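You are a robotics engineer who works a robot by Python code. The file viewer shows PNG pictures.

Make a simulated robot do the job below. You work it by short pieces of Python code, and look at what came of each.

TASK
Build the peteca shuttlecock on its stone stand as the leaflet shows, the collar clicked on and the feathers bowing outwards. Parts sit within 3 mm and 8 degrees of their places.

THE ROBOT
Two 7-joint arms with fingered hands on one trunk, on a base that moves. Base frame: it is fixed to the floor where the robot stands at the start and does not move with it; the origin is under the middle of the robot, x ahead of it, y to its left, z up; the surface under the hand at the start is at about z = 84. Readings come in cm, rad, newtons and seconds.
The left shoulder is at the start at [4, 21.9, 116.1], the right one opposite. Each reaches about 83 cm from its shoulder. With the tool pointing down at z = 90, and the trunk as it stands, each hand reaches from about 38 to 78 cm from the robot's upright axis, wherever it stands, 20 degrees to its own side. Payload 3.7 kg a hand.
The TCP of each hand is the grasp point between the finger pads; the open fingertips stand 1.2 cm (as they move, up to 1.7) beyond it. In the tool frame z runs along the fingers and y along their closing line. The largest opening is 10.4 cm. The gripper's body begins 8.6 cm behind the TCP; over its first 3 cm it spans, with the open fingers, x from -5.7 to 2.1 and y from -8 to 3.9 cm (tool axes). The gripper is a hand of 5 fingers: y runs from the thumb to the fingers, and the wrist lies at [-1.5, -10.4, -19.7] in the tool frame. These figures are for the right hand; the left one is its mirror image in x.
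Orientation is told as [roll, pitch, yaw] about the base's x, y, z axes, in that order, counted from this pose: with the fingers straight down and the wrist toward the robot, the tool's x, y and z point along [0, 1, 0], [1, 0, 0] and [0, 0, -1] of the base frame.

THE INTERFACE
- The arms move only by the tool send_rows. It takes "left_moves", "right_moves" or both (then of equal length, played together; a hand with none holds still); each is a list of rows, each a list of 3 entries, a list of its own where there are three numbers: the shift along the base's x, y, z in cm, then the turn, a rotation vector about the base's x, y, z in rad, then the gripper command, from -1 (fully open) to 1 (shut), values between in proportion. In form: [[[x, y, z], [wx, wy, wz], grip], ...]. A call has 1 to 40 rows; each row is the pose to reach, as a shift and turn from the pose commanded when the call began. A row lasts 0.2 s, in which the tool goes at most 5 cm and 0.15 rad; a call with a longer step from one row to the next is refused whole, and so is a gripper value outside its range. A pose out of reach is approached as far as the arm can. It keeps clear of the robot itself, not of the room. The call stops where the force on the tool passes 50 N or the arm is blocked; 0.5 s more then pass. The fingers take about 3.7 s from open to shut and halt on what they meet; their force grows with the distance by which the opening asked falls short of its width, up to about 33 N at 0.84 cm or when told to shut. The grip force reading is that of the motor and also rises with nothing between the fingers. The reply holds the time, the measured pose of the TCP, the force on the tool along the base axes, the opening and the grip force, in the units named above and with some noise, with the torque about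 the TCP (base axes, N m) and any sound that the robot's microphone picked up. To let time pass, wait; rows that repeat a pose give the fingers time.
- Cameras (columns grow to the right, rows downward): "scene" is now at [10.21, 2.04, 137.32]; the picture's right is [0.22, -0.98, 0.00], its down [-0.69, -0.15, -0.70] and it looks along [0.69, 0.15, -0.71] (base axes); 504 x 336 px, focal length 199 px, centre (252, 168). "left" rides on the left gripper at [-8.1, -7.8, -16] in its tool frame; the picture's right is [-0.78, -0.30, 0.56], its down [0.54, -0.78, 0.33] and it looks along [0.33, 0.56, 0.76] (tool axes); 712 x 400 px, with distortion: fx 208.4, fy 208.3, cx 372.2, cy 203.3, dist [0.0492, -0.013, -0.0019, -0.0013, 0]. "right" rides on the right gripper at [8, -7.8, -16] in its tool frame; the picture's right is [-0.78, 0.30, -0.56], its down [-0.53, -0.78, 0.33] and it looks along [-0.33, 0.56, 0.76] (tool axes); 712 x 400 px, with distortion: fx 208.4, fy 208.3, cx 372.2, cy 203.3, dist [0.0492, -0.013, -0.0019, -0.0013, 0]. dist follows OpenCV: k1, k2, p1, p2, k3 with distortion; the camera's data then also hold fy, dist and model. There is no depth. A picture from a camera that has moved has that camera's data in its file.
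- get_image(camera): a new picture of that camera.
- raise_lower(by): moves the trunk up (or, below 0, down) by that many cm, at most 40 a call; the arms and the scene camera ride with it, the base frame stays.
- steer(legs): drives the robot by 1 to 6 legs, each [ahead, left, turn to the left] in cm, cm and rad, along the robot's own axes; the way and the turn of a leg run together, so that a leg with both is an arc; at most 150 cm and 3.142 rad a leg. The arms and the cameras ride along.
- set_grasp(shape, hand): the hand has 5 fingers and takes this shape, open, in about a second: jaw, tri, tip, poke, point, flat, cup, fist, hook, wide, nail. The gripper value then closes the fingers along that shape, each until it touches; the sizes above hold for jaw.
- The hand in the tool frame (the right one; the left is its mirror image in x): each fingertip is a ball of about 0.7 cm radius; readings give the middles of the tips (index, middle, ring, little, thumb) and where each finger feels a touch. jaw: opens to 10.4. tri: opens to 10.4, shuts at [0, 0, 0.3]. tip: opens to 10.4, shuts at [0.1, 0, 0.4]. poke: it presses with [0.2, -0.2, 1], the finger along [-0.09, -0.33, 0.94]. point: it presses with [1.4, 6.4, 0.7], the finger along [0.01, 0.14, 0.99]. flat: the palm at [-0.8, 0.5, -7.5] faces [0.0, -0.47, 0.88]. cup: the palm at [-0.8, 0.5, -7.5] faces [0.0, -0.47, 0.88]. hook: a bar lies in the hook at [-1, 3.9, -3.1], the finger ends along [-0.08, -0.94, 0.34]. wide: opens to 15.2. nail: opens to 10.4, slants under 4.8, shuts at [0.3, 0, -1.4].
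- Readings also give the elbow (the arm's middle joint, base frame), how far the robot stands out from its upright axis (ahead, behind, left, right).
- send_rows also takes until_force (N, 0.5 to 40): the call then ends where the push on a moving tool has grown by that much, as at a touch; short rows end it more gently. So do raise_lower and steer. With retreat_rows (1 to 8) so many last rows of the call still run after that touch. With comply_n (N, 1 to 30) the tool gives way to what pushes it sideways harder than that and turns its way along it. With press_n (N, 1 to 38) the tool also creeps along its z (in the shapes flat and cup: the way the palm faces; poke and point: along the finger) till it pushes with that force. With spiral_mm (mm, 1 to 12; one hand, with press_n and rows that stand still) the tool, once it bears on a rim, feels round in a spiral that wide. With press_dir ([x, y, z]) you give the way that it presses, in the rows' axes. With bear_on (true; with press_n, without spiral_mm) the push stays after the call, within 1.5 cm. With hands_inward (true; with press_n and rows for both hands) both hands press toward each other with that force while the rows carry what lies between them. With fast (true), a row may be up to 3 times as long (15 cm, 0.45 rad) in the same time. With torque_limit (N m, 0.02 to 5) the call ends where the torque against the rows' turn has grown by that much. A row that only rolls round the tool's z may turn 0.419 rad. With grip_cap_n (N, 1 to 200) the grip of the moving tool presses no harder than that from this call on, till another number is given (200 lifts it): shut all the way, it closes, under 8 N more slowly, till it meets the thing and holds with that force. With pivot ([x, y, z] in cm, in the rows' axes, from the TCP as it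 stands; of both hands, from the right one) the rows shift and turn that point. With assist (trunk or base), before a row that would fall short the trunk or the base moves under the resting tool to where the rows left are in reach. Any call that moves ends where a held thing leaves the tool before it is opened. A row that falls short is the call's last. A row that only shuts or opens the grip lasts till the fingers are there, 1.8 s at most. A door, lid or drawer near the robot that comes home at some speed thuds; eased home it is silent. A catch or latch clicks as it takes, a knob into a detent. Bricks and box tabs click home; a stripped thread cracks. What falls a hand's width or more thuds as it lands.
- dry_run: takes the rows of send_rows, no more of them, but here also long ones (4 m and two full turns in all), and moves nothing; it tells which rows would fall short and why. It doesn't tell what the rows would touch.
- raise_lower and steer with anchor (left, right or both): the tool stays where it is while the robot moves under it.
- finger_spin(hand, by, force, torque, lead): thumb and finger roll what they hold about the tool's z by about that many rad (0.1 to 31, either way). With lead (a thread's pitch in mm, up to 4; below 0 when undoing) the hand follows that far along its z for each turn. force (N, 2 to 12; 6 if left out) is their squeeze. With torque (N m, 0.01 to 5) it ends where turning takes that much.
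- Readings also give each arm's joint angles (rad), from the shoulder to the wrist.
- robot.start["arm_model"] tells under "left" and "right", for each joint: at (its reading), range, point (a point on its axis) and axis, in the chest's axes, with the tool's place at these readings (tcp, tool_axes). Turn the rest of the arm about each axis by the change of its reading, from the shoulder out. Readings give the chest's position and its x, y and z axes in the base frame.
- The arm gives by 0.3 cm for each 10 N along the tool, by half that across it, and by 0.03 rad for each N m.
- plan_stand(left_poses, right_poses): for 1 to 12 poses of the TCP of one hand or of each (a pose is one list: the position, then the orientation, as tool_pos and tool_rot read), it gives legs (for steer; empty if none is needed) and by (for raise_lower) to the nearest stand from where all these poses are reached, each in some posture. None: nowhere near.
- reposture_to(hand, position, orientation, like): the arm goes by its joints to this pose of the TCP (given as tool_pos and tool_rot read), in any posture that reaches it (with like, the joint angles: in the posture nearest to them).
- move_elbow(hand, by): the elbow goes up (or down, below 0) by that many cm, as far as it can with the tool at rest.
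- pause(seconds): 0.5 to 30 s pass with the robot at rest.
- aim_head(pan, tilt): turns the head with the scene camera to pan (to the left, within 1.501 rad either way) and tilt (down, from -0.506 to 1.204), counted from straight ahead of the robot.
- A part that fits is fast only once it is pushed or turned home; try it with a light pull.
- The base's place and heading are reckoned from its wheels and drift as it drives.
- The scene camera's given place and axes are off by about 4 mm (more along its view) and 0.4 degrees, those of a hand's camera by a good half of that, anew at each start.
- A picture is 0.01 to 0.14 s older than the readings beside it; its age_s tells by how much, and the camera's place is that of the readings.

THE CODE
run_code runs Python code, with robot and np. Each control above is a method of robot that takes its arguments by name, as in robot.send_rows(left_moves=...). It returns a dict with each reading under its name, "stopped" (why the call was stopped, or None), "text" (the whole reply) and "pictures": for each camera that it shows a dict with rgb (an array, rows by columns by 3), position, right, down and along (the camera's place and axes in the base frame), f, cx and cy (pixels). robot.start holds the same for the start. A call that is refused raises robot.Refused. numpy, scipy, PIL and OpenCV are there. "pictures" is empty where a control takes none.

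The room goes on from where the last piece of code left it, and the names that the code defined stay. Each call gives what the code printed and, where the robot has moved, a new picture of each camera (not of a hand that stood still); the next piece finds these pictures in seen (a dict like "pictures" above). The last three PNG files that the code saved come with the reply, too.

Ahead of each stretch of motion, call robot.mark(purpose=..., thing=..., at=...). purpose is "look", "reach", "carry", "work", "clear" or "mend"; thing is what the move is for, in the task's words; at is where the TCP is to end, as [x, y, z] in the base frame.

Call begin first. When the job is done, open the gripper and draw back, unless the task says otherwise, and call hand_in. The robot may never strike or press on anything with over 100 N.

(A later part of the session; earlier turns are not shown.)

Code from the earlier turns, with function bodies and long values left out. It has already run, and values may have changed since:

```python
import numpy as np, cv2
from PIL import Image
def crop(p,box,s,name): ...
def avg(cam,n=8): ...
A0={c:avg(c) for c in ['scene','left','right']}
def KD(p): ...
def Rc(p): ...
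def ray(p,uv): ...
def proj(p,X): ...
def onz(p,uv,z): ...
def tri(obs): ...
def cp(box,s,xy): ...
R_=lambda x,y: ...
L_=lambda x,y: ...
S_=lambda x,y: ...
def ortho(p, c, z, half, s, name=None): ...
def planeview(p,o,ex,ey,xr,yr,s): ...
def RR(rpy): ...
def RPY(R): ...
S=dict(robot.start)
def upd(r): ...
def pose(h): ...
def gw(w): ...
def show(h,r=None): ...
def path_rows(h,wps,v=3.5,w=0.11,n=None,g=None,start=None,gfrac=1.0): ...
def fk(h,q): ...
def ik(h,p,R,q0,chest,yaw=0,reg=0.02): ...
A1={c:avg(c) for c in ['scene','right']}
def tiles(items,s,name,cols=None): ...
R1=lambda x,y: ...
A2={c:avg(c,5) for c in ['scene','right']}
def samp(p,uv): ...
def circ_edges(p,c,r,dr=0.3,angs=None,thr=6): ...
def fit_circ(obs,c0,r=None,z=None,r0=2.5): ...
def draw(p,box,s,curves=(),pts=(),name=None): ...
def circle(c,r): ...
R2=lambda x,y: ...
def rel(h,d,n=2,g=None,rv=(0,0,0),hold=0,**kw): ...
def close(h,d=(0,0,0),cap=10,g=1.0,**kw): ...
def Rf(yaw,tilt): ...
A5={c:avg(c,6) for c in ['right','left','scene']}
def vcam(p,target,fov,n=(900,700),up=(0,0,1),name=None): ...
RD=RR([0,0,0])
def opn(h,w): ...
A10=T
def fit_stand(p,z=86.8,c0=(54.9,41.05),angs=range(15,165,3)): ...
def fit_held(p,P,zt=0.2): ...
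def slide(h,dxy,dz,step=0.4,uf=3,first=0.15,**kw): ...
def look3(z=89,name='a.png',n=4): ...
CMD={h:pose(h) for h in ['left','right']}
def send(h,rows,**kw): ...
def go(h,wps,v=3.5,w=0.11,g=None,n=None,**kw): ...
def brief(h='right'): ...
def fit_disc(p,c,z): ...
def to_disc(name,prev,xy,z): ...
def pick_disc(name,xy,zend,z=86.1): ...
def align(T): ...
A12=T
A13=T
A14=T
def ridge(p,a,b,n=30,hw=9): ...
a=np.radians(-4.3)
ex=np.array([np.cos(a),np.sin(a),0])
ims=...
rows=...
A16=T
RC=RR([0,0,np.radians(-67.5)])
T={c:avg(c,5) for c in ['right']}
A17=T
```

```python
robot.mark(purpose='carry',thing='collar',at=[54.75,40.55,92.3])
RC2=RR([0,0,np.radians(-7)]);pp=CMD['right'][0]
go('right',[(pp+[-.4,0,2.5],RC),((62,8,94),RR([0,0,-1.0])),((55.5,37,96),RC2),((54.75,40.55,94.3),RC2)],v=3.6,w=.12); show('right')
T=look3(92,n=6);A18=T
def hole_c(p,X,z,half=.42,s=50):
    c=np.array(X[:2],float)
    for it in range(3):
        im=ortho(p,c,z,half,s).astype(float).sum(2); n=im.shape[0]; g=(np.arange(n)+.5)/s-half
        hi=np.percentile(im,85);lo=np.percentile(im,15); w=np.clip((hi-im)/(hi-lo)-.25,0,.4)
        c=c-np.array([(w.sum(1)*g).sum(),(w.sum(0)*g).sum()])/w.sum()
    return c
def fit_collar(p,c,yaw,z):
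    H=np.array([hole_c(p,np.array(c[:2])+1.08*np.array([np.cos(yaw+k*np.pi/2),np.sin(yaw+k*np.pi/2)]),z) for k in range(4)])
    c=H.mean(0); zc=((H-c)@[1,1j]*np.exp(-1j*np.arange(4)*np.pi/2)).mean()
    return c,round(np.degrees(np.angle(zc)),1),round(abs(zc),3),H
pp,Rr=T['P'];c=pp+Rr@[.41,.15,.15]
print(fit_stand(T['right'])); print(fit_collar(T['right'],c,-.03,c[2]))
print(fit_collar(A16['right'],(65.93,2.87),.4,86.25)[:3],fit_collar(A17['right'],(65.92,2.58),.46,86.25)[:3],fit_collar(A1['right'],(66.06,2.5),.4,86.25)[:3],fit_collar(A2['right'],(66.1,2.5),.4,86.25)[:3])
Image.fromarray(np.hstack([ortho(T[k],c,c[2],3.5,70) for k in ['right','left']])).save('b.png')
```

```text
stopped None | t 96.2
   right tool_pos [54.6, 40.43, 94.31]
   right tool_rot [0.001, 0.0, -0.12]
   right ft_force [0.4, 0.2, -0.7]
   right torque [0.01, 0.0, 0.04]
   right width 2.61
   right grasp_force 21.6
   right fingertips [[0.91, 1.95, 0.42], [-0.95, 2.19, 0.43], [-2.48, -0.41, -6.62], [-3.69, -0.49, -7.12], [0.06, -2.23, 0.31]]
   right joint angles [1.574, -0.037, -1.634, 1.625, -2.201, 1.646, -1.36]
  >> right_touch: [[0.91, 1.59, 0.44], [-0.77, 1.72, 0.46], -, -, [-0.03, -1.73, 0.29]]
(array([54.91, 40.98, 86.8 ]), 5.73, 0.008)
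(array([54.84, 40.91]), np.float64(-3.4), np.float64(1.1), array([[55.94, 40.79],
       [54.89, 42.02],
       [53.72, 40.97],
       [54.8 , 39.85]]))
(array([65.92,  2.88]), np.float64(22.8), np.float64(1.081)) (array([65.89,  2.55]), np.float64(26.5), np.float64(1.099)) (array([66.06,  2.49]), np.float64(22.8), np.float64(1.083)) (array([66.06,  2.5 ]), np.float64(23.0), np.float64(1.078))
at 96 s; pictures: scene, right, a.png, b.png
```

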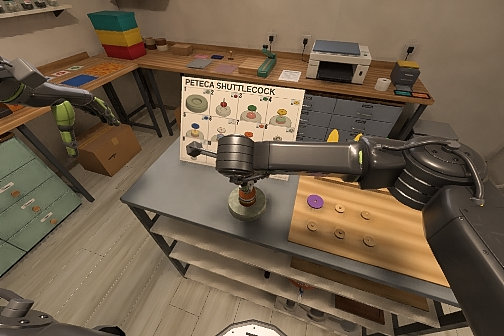

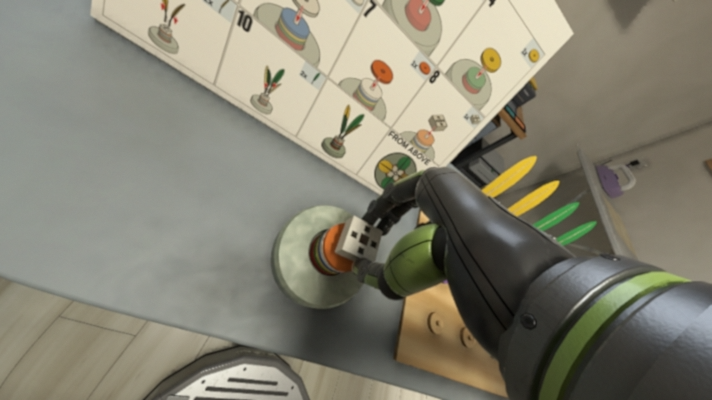

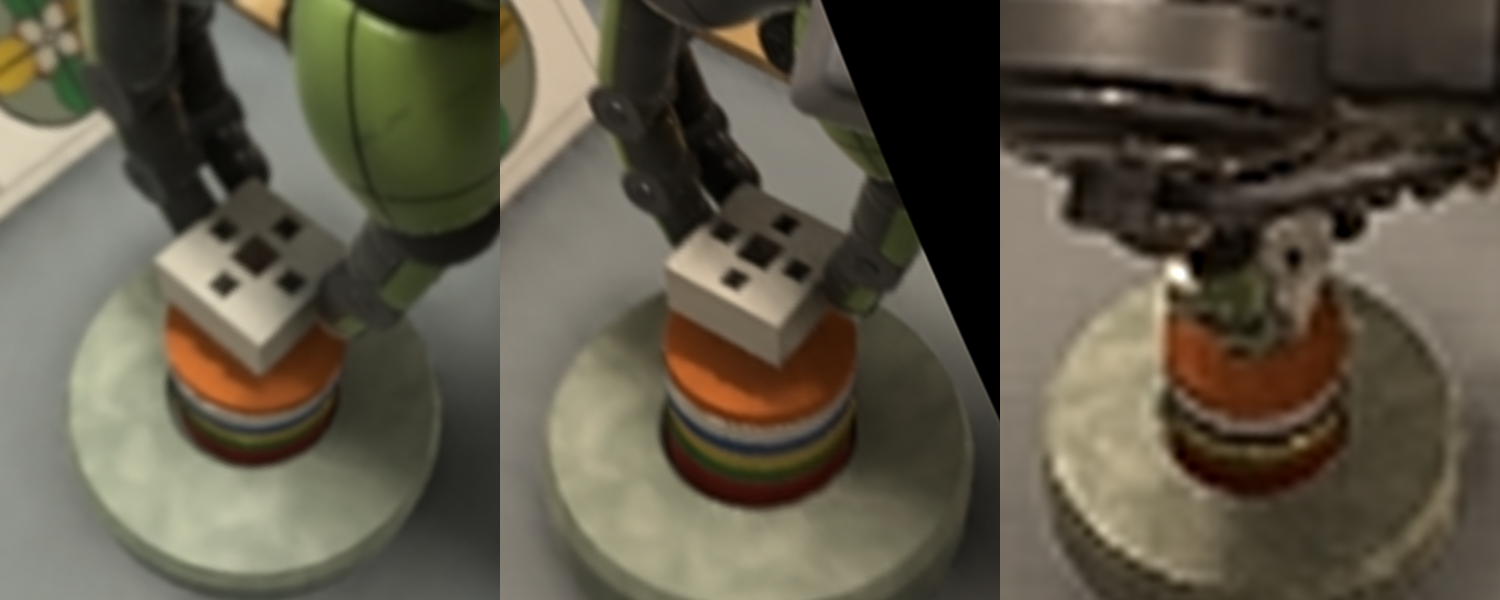

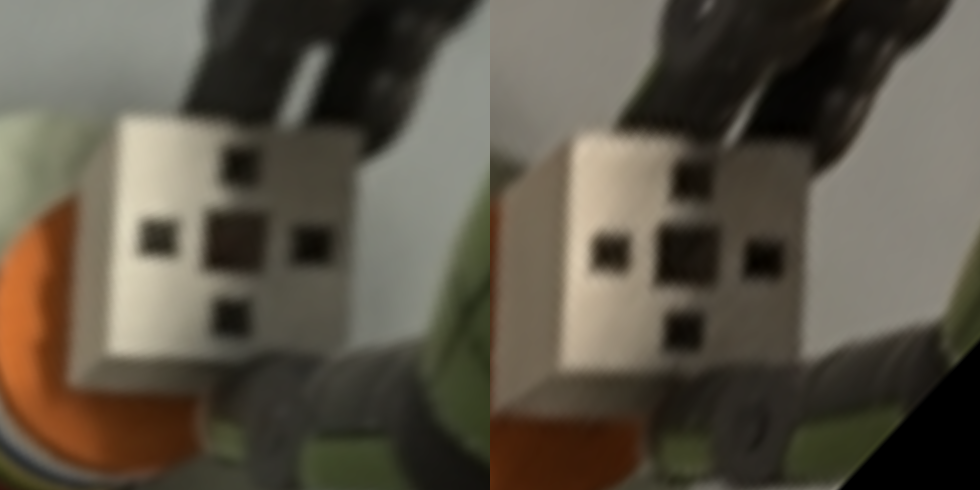

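```python
r=slide('right',(0.0,-0.03),2.2,step=.3,uf=4,first=.25); show('right'); T=look3(91,n=5)
pp,Rr=T['P'];c=pp+Rr@[.45,.18,.15]
print(fit_stand(T['right'])); print(fit_collar(T['right'],c,-.05,c[2])[:3])
```

```text
stopped stopped in row 9 (right hand): the force on the tool changed by as much as was asked; the commanded pose now lies on the row's line, as far along as the tool got | t 98.4
   right tool_pos [54.77, 40.5, 92.69]
   right tool_rot [0.003, 0.0, -0.12]
   right ft_force [0.9, 0.3, 0.4]
   right torque [0.0, -0.01, -0.01]
   right width 2.6
   right grasp_force 22.0
   right fingertips [[0.91, 1.95, 0.42], [-0.88, 2.14, 0.39], [-2.48, -0.41, -6.62], [-3.69, -0.49, -7.12], [0.06, -2.23, 0.31]]
   right joint angles [1.55, -0.038, -1.665, 1.616, -2.227, 1.618, -1.346]
  >> right_touch: [[0.88, 1.63, 0.42], [-0.79, 1.69, 0.43], -, -, [-0.02, -1.67, 0.26]]
  >> heard: snap
(array([54.85, 40.97, 86.8 ]), 5.73, 0.009)
(array([54.82, 40.97]), np.float64(-3.7), np.float64(1.083))
at 98 s; pictures: scene, right, a.png
```

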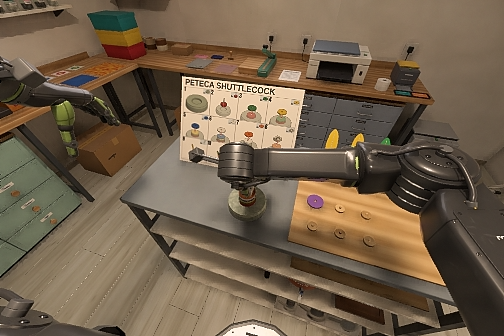

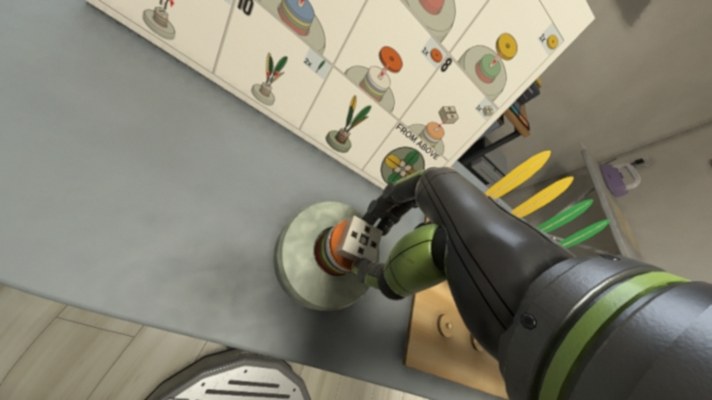

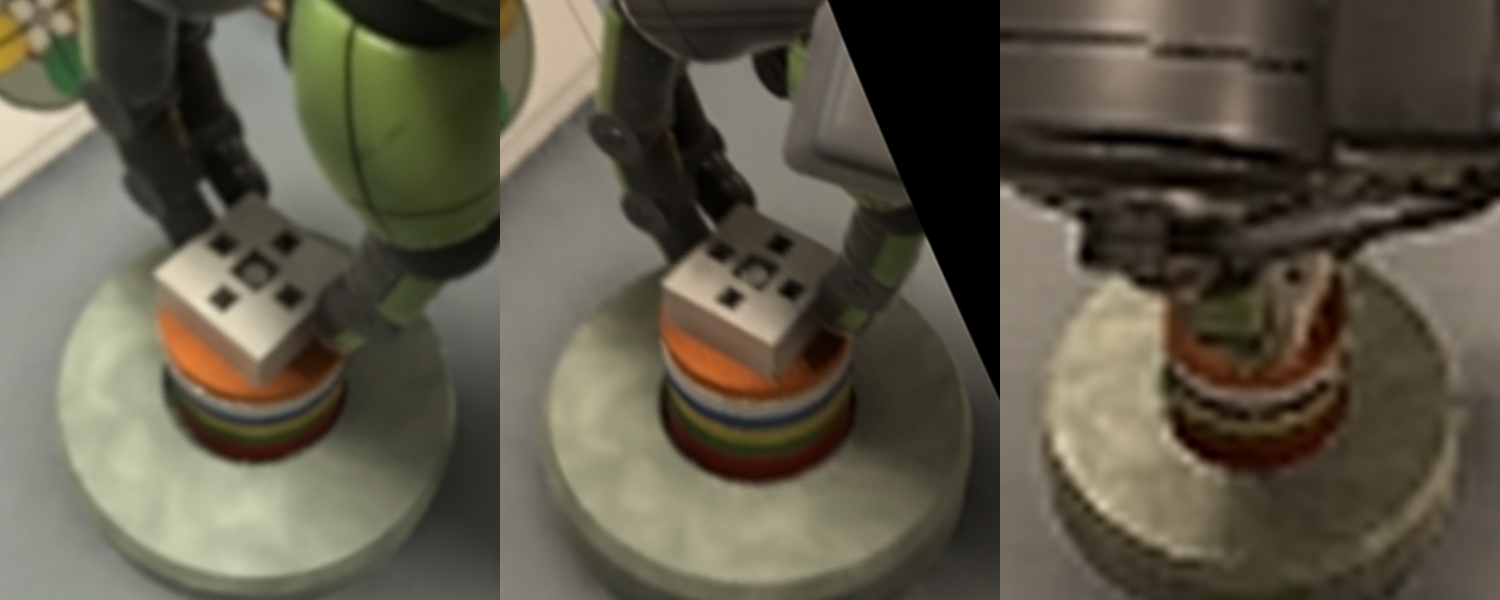

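```python
A19=T
robot.mark(purpose='work',thing='collar, pressed home and tried with a light pull',at=[54.77,40.5,92.5])
r=rel('right',(0,0,-0.9),n=6,until_force=12); show('right'); T=look3(90,n=4);A20=T
r=rel('right',(0,0,0.45),n=3,until_force=5); show('right'); T=look3(90,name='b.png',n=4);A21=T
```

```text
stopped stopped in row 6 (right hand): the force on the tool changed by as much as was asked; the commanded pose now lies on the row's line, as far along as the tool got | t 100.3
   right tool_pos [54.79, 40.57, 92.42]
   right tool_rot [0.004, -0.004, -0.121]
   right ft_force [-0.5, 0.1, 1.6]
   right torque [0.02, -0.04, 0.07]
   right width 2.64
   right grasp_force 22.0
   right fingertips [[0.74, 2.02, 0.46], [-0.88, 2.14, 0.39], [-2.48, -0.41, -6.62], [-3.69, -0.49, -7.12], [-0.09, -2.28, 0.29]]
   right joint angles [1.517, -0.035, -1.632, 1.618, -2.264, 1.648, -1.365]
  >> right_touch: [[0.81, 1.58, 0.42], [-0.8, 1.71, 0.34], -, -, [-0.01, -1.67, 0.34]]
stopped None | t 101.2
   right tool_pos [54.75, 40.61, 92.7]
   right tool_rot [0.004, -0.002, -0.122]
   right ft_force [0.5, 0.3, -1.1]
   right torque [-0.02, 0.02, -0.01]
   right width 2.64
   right grasp_force 21.8
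   right fingertips [[0.74, 2.02, 0.46], [-0.88, 2.14, 0.39], [-2.48, -0.41, -6.62], [-3.69, -0.49, -7.12], [0.03, -2.17, 0.29]]
   right joint angles [1.522, -0.038, -1.627, 1.62, -2.257, 1.653, -1.365]
  >> right_touch: [[0.79, 1.56, 0.43], [-0.86, 1.71, 0.36], -, -, [-0.04, -1.86, 0.3]]
at 101 s; pictures: scene, a.png, b.png
```

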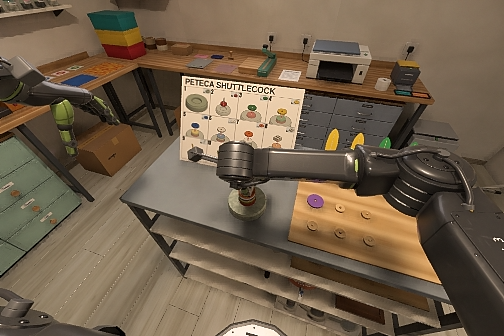

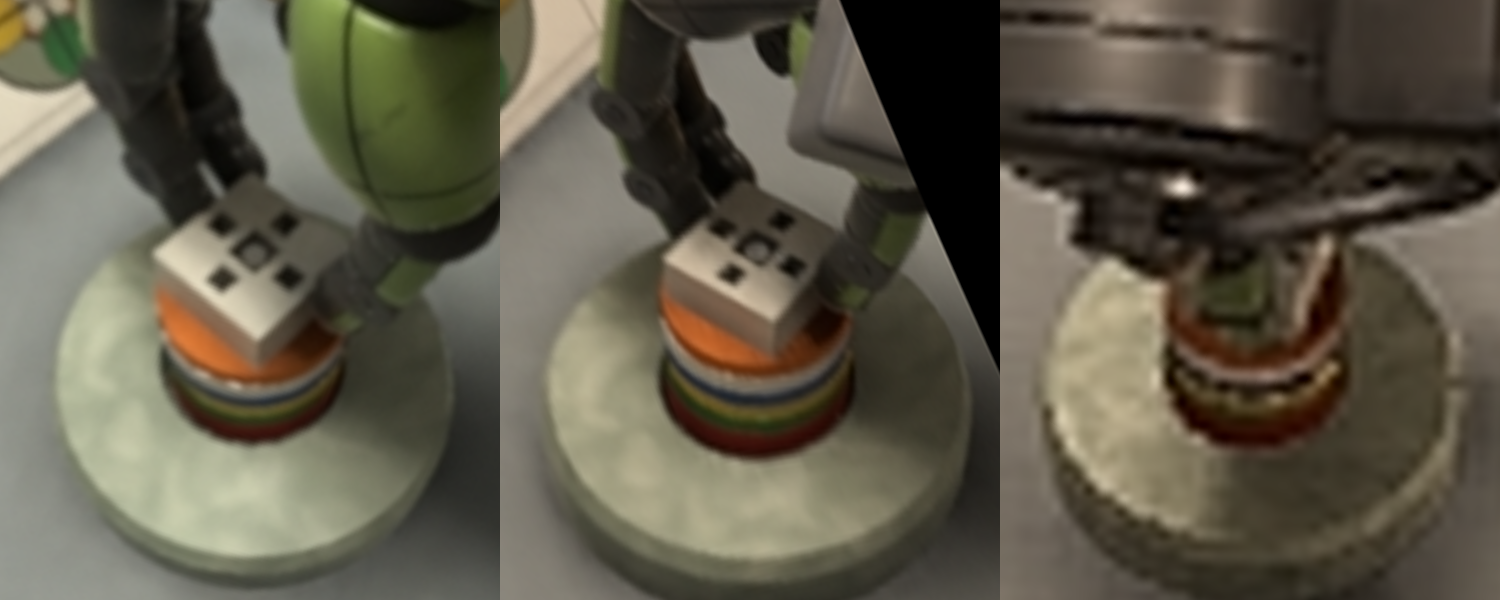

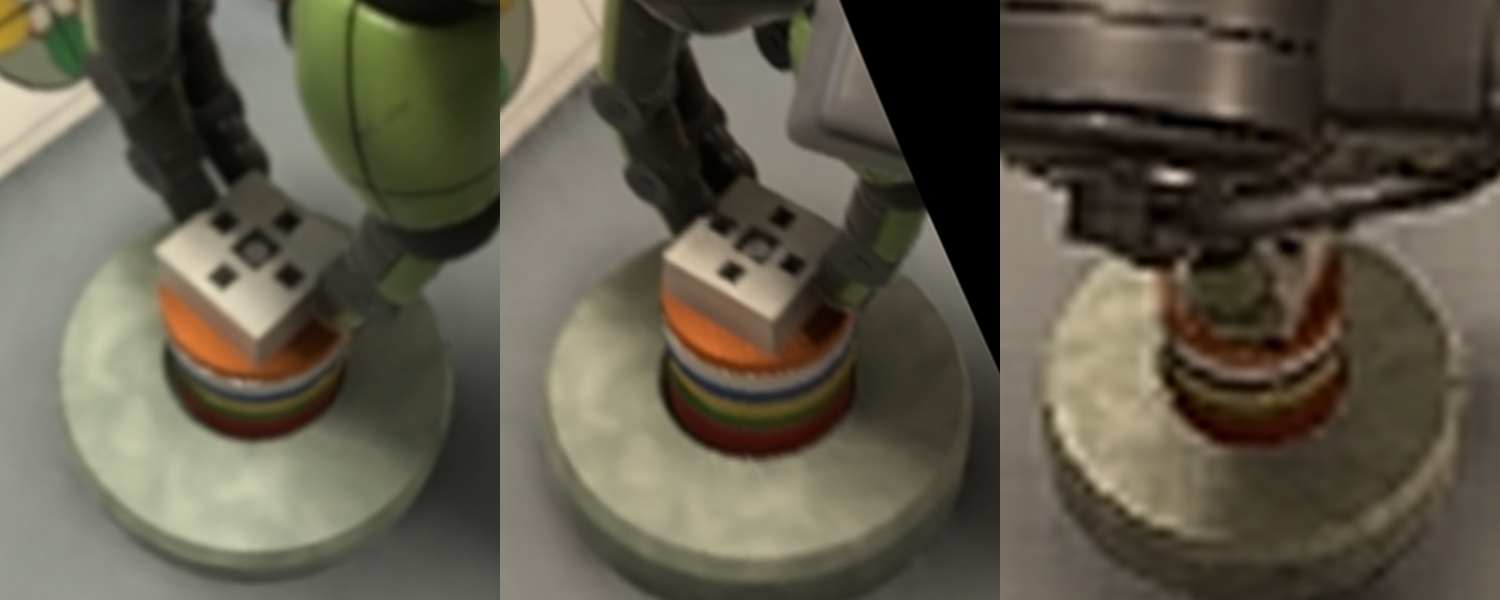

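```python
Image.fromarray(np.hstack([vcam(A['left'],(55,41.2,90),9,(600,700))['rgb'] for A in [A20,A21]])).save('b.png')
r=rel('right',(0,0,-0.4),n=2); brief()
robot.mark(purpose='clear',thing='collar',at=[54.8,40.5,97])
opn('right',4.6); brief()
go('right',[((54.8,40.5,97),RC2)],v=2.5); brief()
T=look3(90,n=6);A22=T
st=fit_stand(T['right']);print(st)
for z in [92.2,92.4,92.6]: print(z,fit_collar(T['right'],st[0],-.05,z)[:3])
```

```text
None 101.8 [54.71, 40.54, 92.55] [0.004, -0.004, -0.122] F [0.0, -0.9, 1.0] w 2.64 ['right_touch: [[0.72, 1.51, 0.4], [-0.83, 1.72, 0.27], -, -, [-0.04, -1.82, 0.24]]']
None 103.1 [54.7, 40.63, 92.37] [0.004, -0.002, -0.122] F [0.7, -0.2, -0.3] w 4.62 []
None 104.3 [54.84, 40.48, 96.93] [-0.007, 0.003, -0.12] F [-0.6, 0.9, 0.8] w 4.62 []
(array([54.91, 41.11, 86.8 ]), 5.73, 0.009)
92.2 (array([54.91, 40.94]), np.float64(-4.9), np.float64(1.08))
92.4 (array([54.85, 41.03]), np.float64(-4.9), np.float64(1.069))
92.6 (array([54.78, 41.11]), np.float64(-5.1), np.float64(1.057))
at 104 s; pictures: scene, right, b.png, a.png
```

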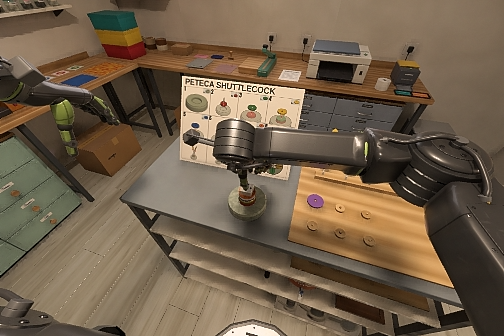

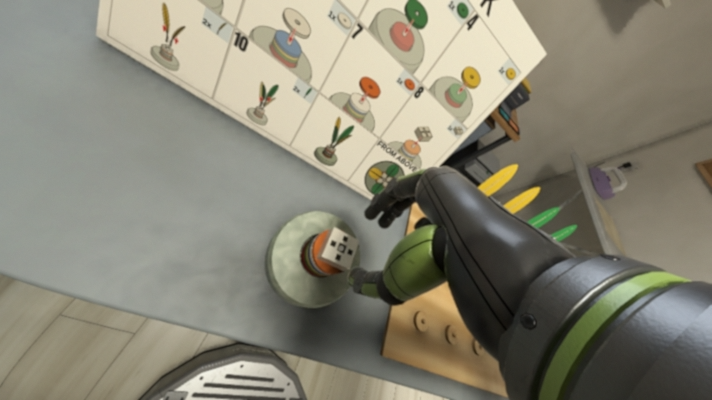

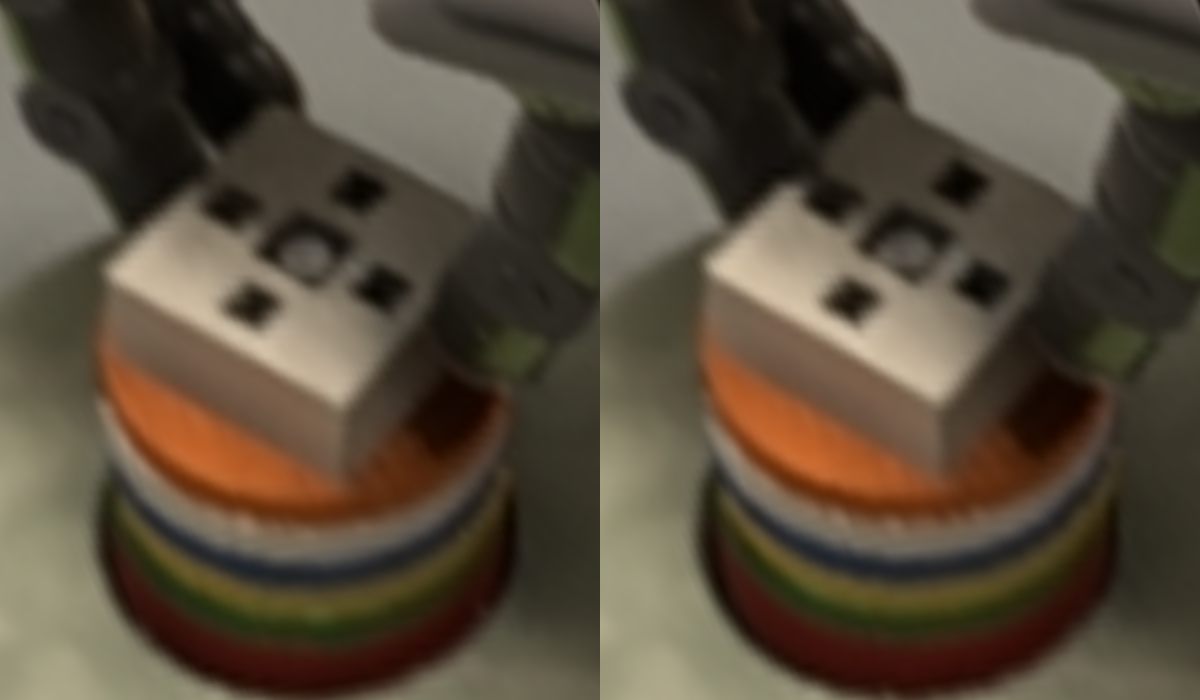

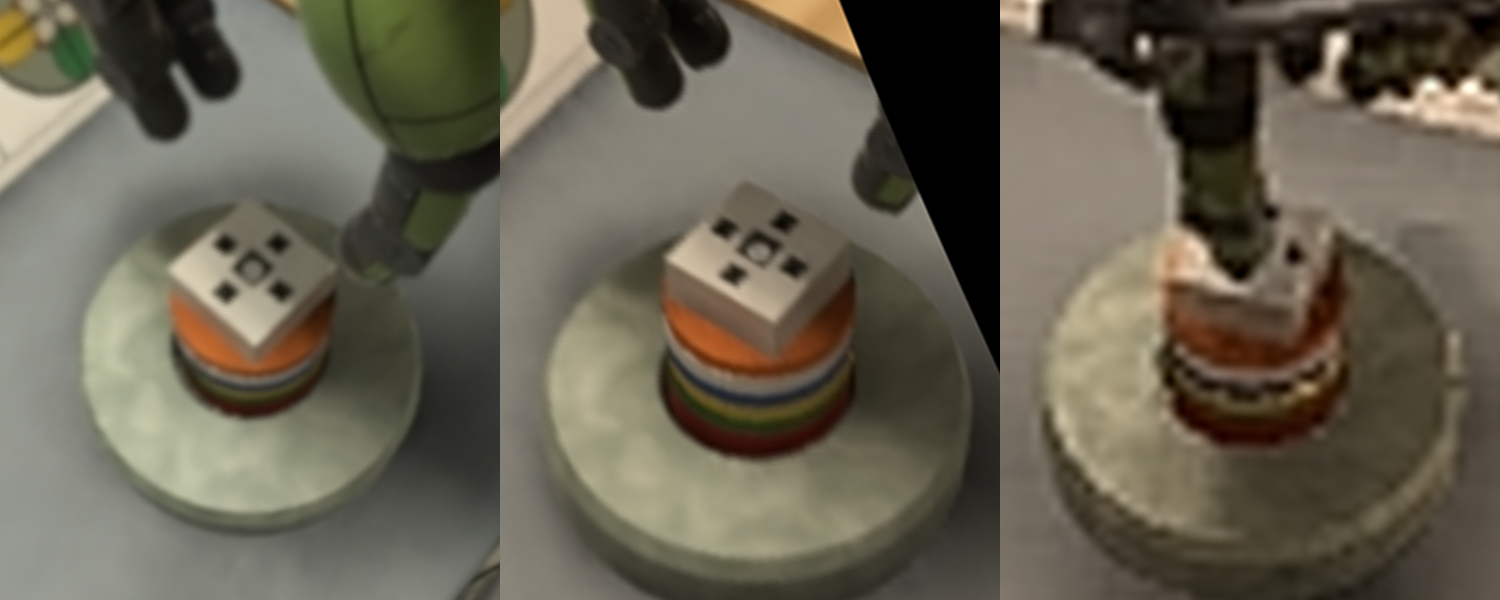

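```python
for z in [10,15,20,25]:
    print(z,'base front scene',onz(A22['scene'],(262,320),z),'left',onz(A5['left'],(690,257.5),z),'right',onz(A14['right'],(160,312),z),onz(A14['right'],(130,308),z))
crop(A16['scene'],(110,190,420,336),4.5,'a.png')
FT={1:(71.8,17.9),2:(71.22,10.33),3:(70.6,2.76),4:(69.95,-4.8)}
for ch in [(12.5,28,116),(13,26,116),(13,24,116)]:
  ch=np.array(ch,float); print('chest',ch)
  for k,(fx,fy) in FT.items():
    q1,e,pts=ik('right',(fx+3.75,fy-.28,97.1),Rf(-.075,.43),np.array([1.5,.3,-1.6,1,-1.9,1.2,-2.4]),ch); print('pick',fy,q1,round(e,2),pts[3])
  q=np.array(S['right_joint angles'])
  for yd in range(5,276,15):
        y=np.radians(-yd); p=np.array([54.9+4.85*np.cos(y),41+4.85*np.sin(y),104.5])
        q,e,pts=ik('right',p,Rf(y,.43),q,ch)
        if (yd-5)%45==0: print('  ',-yd,q,round(e,2),pts[3])
Image.fromarray(np.hstack([vcam(A17['right'],(71.8,17.9,86.6),12,(450,550),up=(1,0,0))['rgb'],vcam(A17['right'],(71.2,10.33,86.6),12,(450,550),up=(1,0,0))['rgb'],vcam(A16['right'],(71.8,17.9,86.6),10,(450,550),up=(1,0,0))['rgb']])).save('b.png')
ims=[planeview(A16['right'],(69.7,-4.5,86),ex,(0,0,1),(-3,8),(-1,17),42),
planeview(A16['right'],(70.25,3.05,86),ex,(0,0,1),(-3,8),(-1,17),42)]
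Image.fromarray(np.hstack(ims)).save('c.png')
```

```text
10 base front scene [36.47 29.79 10.  ] left [34.22 18.86 10.  ] right [34.8  31.49 10.  ] [33.67 38.07 10.  ]
15 base front scene [35.79 29.86 15.  ] left [34.46 20.89 15.  ] right [35.22 30.95 15.  ] [34.15 37.18 15.  ]
20 base front scene [35.11 29.93 20.  ] left [34.69 22.92 20.  ] right [35.64 30.42 20.  ] [34.64 36.3  20.  ]
25 base front scene [34.44 29.99 25.  ] left [34.93 24.95 25.  ] right [36.06 29.89 25.  ] [35.12 35.42 25.  ]
Traceback (most recent call last):
  File "code47", line 3, in <module>
    crop(A16['scene'],(110,190,420,336),4.5,'a.png')
         ~~~^^^^^^^^^
KeyError: 'scene'
at 104 s; pictures: none, as the robot has not moved
```

```python
crop(A22['scene'],(110,190,420,336),4.5,'a.png')
FT={1:(71.8,17.9),2:(71.22,10.33),3:(70.6,2.76),4:(69.95,-4.8)}
for ch in [(12.5,28,116),(13,26,116),(13,24,116)]:
  ch=np.array(ch,float); print('chest',ch)
  for k,(fx,fy) in FT.items():
    q1,e,pts=ik('right',(fx+3.75,fy-.28,97.1),Rf(-.075,.43),np.array([1.5,.3,-1.6,1,-1.9,1.2,-2.4]),ch); print('pick',fy,q1,round(e,2),pts[3])
  q=np.array(S['right_joint angles'])
  for yd in range(5,276,15):
        y=np.radians(-yd); p=np.array([54.9+4.85*np.cos(y),41+4.85*np.sin(y),104.5])
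        q,e,pts=ik('right',p,Rf(y,.43),q,ch)
        if (yd-5)%45==0: print('  ',-yd,q,round(e,2),pts[3])
Image.fromarray(np.hstack([vcam(A17['right'],(71.8,17.9,86.6),12,(450,550),up=(1,0,0))['rgb'],vcam(A17['right'],(71.2,10.33,86.6),12,(450,550),up=(1,0,0))['rgb'],vcam(A16['right'],(71.8,17.9,86.6),10,(450,550),up=(1,0,0))['rgb']])).save('b.png')
ims=[planeview(A16['right'],(69.7,-4.5,86),ex,(0,0,1),(-3,8),(-1,17),42),
planeview(A16['right'],(70.25,3.05,86),ex,(0,0,1),(-3,8),(-1,17),42)]
Image.fromarray(np.hstack(ims)).save('c.png')
print('leg feet',onz(A0['scene'],cp((0,130),3.4,(518,420)),0),onz(A0['scene'],cp((0,130),3.4,(1032,607)),0))
```

```text
chest [ 12.5  28.  116. ]
pick 17.9 [ 1.61  0.15 -1.51  0.68 -1.73  1.47 -2.53] 0.0 [ 47.98   3.15 117.31]
pick 10.33 [ 1.6   0.35 -1.51  0.83 -1.71  1.46 -2.58] 0.0 [ 46.8   -3.13 117.2 ]
pick 2.76 [ 1.6   0.5  -1.51  0.88 -1.7   1.46 -2.69] 0.0 [ 45.06  -7.71 117.08]
pick -4.8 [ 1.6   0.61 -1.49  0.83 -1.68  1.45 -2.85] 0.0 [ 43.4  -10.8  116.94]
   -5 [ 1.66 -0.17 -1.3   1.06 -1.84  1.78 -1.87] 0.0 [ 47.1   13.16 119.23]
   -50 [ 1.65 -0.08 -1.32  1.25 -1.75  1.96 -0.99] 0.0 [ 47.66  10.21 119.2 ]
   -95 [ 1.74 -0.05 -1.42  1.37 -1.44  1.96 -0.04] 0.0 [ 47.45   9.24 121.54]
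   -140 [ 1.74 -0.11 -1.42  1.37 -1.26  1.88  0.84] 0.0 [ 47.13  11.22 121.76]
   -185 [ 1.8  -0.2  -1.49  1.23 -1.15  1.68  1.57] 0.0 [ 46.15  14.16 123.24]
   -230 [ 1.84 -0.29 -1.55  1.04 -1.15  1.52  2.21] 0.0 [ 45.1   16.8  123.95]
   -275 [ 1.88 -0.33 -1.66  0.88 -1.17  1.41  2.86] 0.0 [ 44.42  17.85 124.81]
chest [ 13.  26. 116.]
pick 17.9 [ 1.61  0.12 -1.51  0.69 -1.73  1.47 -2.49] 0.0 [ 48.54   2.07 117.33]
pick 10.33 [ 1.61  0.33 -1.52  0.87 -1.71  1.47 -2.53] 0.0 [ 47.47  -4.55 117.24]
pick 2.76 [ 1.6   0.5  -1.51  0.93 -1.7   1.46 -2.63] 0.0 [ 45.68  -9.46 117.12]
pick -4.8 [ 1.6   0.62 -1.5   0.91 -1.68  1.45 -2.77] 0.0 [ 43.8  -12.95 116.97]
   -5 [ 1.66 -0.24 -1.3   0.99 -1.84  1.77 -1.87] 0.0 [ 47.05  13.13 119.4 ]
   -50 [ 1.66 -0.14 -1.31  1.2  -1.76  1.96 -0.98] 0.0 [ 47.82  10.15 119.26]
   -95 [ 1.74 -0.11 -1.42  1.32 -1.45  1.96 -0.03] 0.0 [ 47.67   9.2  121.56]
   -140 [ 1.77 -0.17 -1.45  1.31 -1.24  1.85  0.83] 0.0 [ 47.09  11.09 122.55]
   -185 [ 1.86 -0.27 -1.57  1.16 -1.06  1.63  1.53] 0.0 [ 45.6   14.11 124.81]
   -230 [ 1.85 -0.35 -1.57  0.97 -1.12  1.51  2.2 ] 0.16 [ 44.78  16.63 124.15]
   -275 [ 1.83 -0.35 -1.57  0.87 -1.27  1.43  2.89] 0.68 [ 44.93  16.63 123.6 ]
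chest [ 13.  24. 116.]
pick 17.9 [ 1.61  0.06 -1.51  0.64 -1.73  1.47 -2.49] 0.0 [ 48.59   1.98 117.36]
pick 10.33 [ 1.61  0.29 -1.52  0.85 -1.72  1.47 -2.5 ] 0.0 [ 47.8   -5.2  117.27]
pick 2.76 [ 1.61  0.46 -1.52  0.94 -1.7   1.46 -2.59] 0.0 [ 46.1  -10.5  117.16]
pick -4.8 [ 1.6   0.6  -1.51  0.94 -1.69  1.46 -2.72] 0.0 [ 44.15 -14.37 117.01]
   -5 [ 1.7  -0.31 -1.35  0.88 -1.8   1.73 -1.89] 0.0 [ 46.18  13.26 120.38]
   -50 [ 1.67 -0.21 -1.32  1.11 -1.77  1.94 -1.  ] 0.0 [ 47.29  10.22 119.62]
   -95 [ 1.74 -0.17 -1.42  1.24 -1.46  1.96 -0.05] 0.0 [ 47.24   9.28 121.57]
   -140 [ 1.75 -0.24 -1.42  1.22 -1.28  1.88  0.82] 0.0 [ 46.62  11.27 121.9 ]
   -185 [ 1.78 -0.35 -1.45  1.06 -1.2   1.72  1.54] 0.0 [ 45.3   14.43 122.49]
   -230 [ 1.85 -0.35 -1.57  0.99 -1.13  1.45  2.21] 1.43 [ 44.76  14.63 124.21]
   -275 [ 1.83 -0.35 -1.57  0.9  -1.28  1.37  2.92] 1.9 [ 44.93  14.63 123.61]
leg feet [48.67 80.22  0.  ] [ 39.29 -21.71   0.  ]
at 104 s; pictures: a.png, b.png, c.png
```

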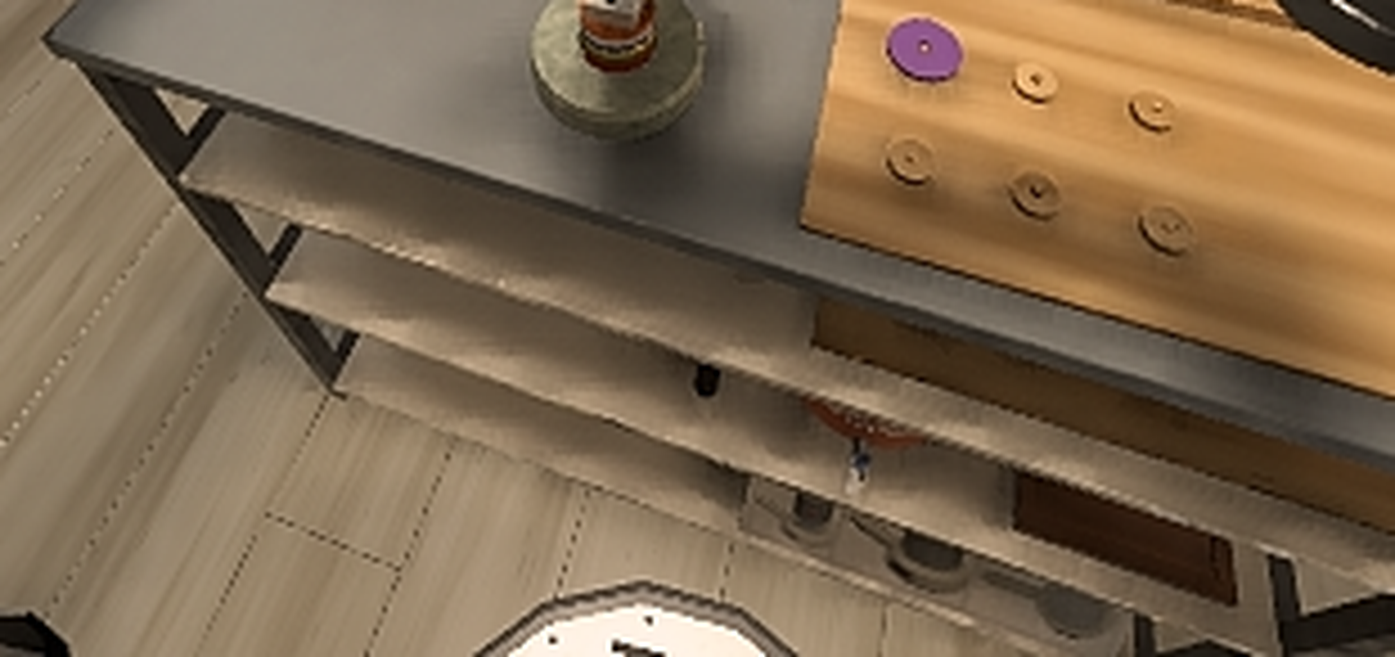

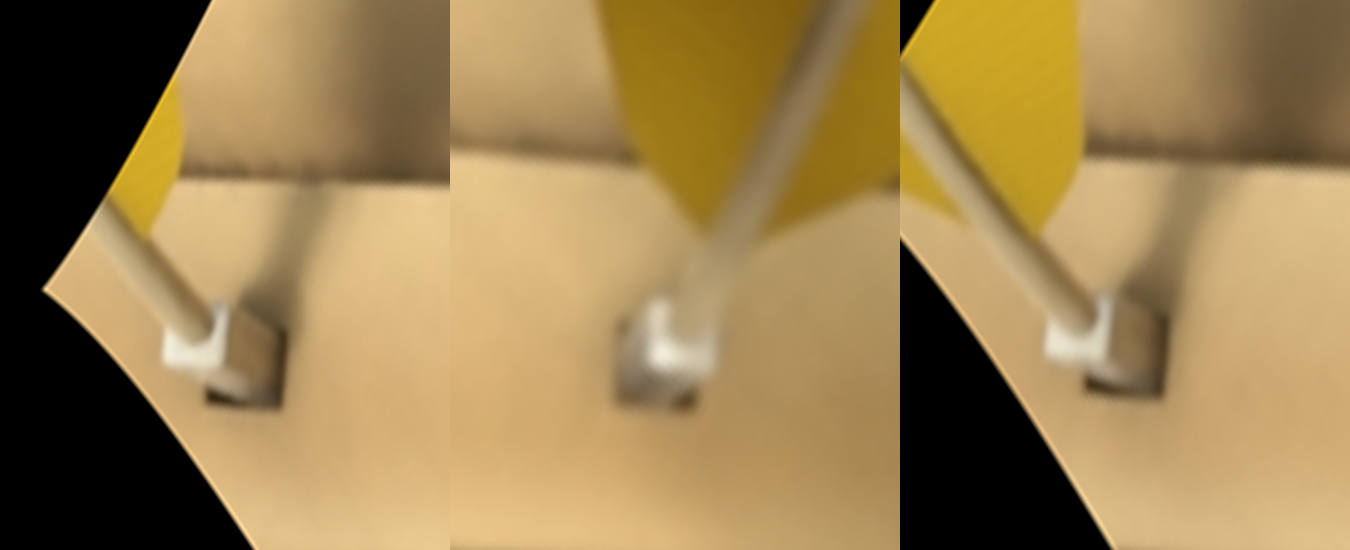

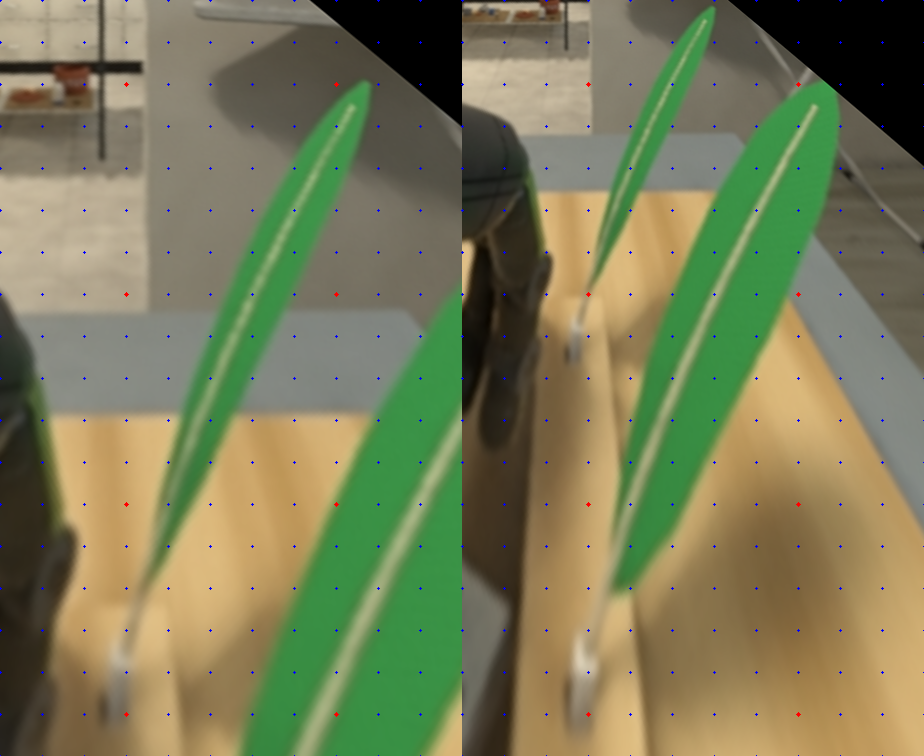

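```python
CO=np.array([54.87,41.0,92.35])
CAMT={}
for h in ['left','right']:
    Ms=[];ts=[]
    for A in [A18,A19,A20,A21,A22]:
        pp,Rr=A['P'] if h=='right' else A['PL']; Ms.append(Rc(A[h])@Rr); ts.append(Rr.T@(A[h]['position']-pp))
    CAMT[h]=(np.mean(ts,0),np.mean(Ms,0)); print(h,CAMT[h][0],np.std(ts,0))
def camat(h,p,R):
    M=CAMT[h][1]@R.T; q=dict(A22[h]); q.update(position=p+R@CAMT[h][0],right=M[0],down=M[1],along=M[2]); return q
# sphere model (right hand; left mirrored)
def spheres(h,p,R,w):
    o=w/2+.7
    s=np.array([[0,-o,0,1.1],[0,-o-1.5,-3,1.4],[0,-5,-7,2.3],[.8,o,0,1.1],[-1,o,0,1.1],[.8,o*.6+3,-3.5,1.2],[-3,o*.6+3,-4,1.4],[-4.6,o*.6+2.5,-4,1.2],[0,1,-9.5,2.6],[-3.5,1,-9.5,2.6],[-1.5,-3.5,-12,4.2],[-1.5,-7,-15.5,4.2],[-1.5,-10.4,-19.7,5.5],[8.3,-8.3,-16.7,2.3],[4,-8,-16,1.2]],float)
    if h=='left': s[:,0]*=-1; s=np.vstack([s,[4.3,o,-1.5,1.1]])
    return s[:,:3]@R.T+p,s[:,3]
RH=[]
for yd in [-5,-95,-185,-275]:
    y=np.radians(yd)
    for dz in [0,3]:
        RH.append(spheres('right',np.array([54.9+4.4*np.cos(y),41+4.4*np.sin(y),102.8+dz]),Rf(y,.38),2.5))
    RH.append((np.array([[54.9+r*np.cos(y),41+r*np.sin(y),z] for r,z in [(1.8,97),(3,100),(4.5,103),(6.5,107)]]),np.array([1,1.8,1.8,1.2])))
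RH.append((np.array([[54.9,41,84.],[54.9,41,90]]),np.array([6.6,3.5])))
RP=np.vstack([a for a,b in RH]);RRad=np.concatenate([b for a,b in RH])
ch=np.array([12.3,29.3,116]);res=[]
for az,el,dist in [(153,35,16),(153,38,17.5)]:
  cam=CO+dist*np.array([np.cos(np.radians(el))*np.cos(np.radians(az)),np.cos(np.radians(el))*np.sin(np.radians(az)),np.sin(np.radians(el))])
  for ro in [-.3,0,.3]:
    for pi in [-.2,-.4,-.6]:
      for ya in [-.2,0,.2,.4]:
        R=RR([ro,pi,ya]);p=cam-R@CAMT['left'][0];q=camat('left',p,R);uv=proj(q,CO);uv2=proj(q,CO+[0,0,6])
        sp,sr=spheres('left',p,R,10.4);cl=(np.linalg.norm(sp[:,None]-RP,axis=2)-sr[:,None]-RRad).min();zc=(sp[:,2]-sr).min()-84.5;xm=(sp[:,0]+sr).max()
        if 500<uv[0]<660 and uv2[1]>25 and uv2[0]<690 and zc>2.5 and cl>2.5:
            qq,e,pts=ik('left',p,R,np.array(S['left_joint angles']),ch)
            print(az,el,dist,[ro,pi,ya],p,uv.round(),uv2.round(),round(cl,1),round(zc,1),round(xm,1),qq,round(e,2),pts[3])
```

```text
left [ -7.88  -7.89 -15.86] [0.01 0.   0.01]
right [  8.06  -7.76 -15.98] [0.04 0.08 0.11]
at 104 s; pictures: none, as the robot has not moved
```

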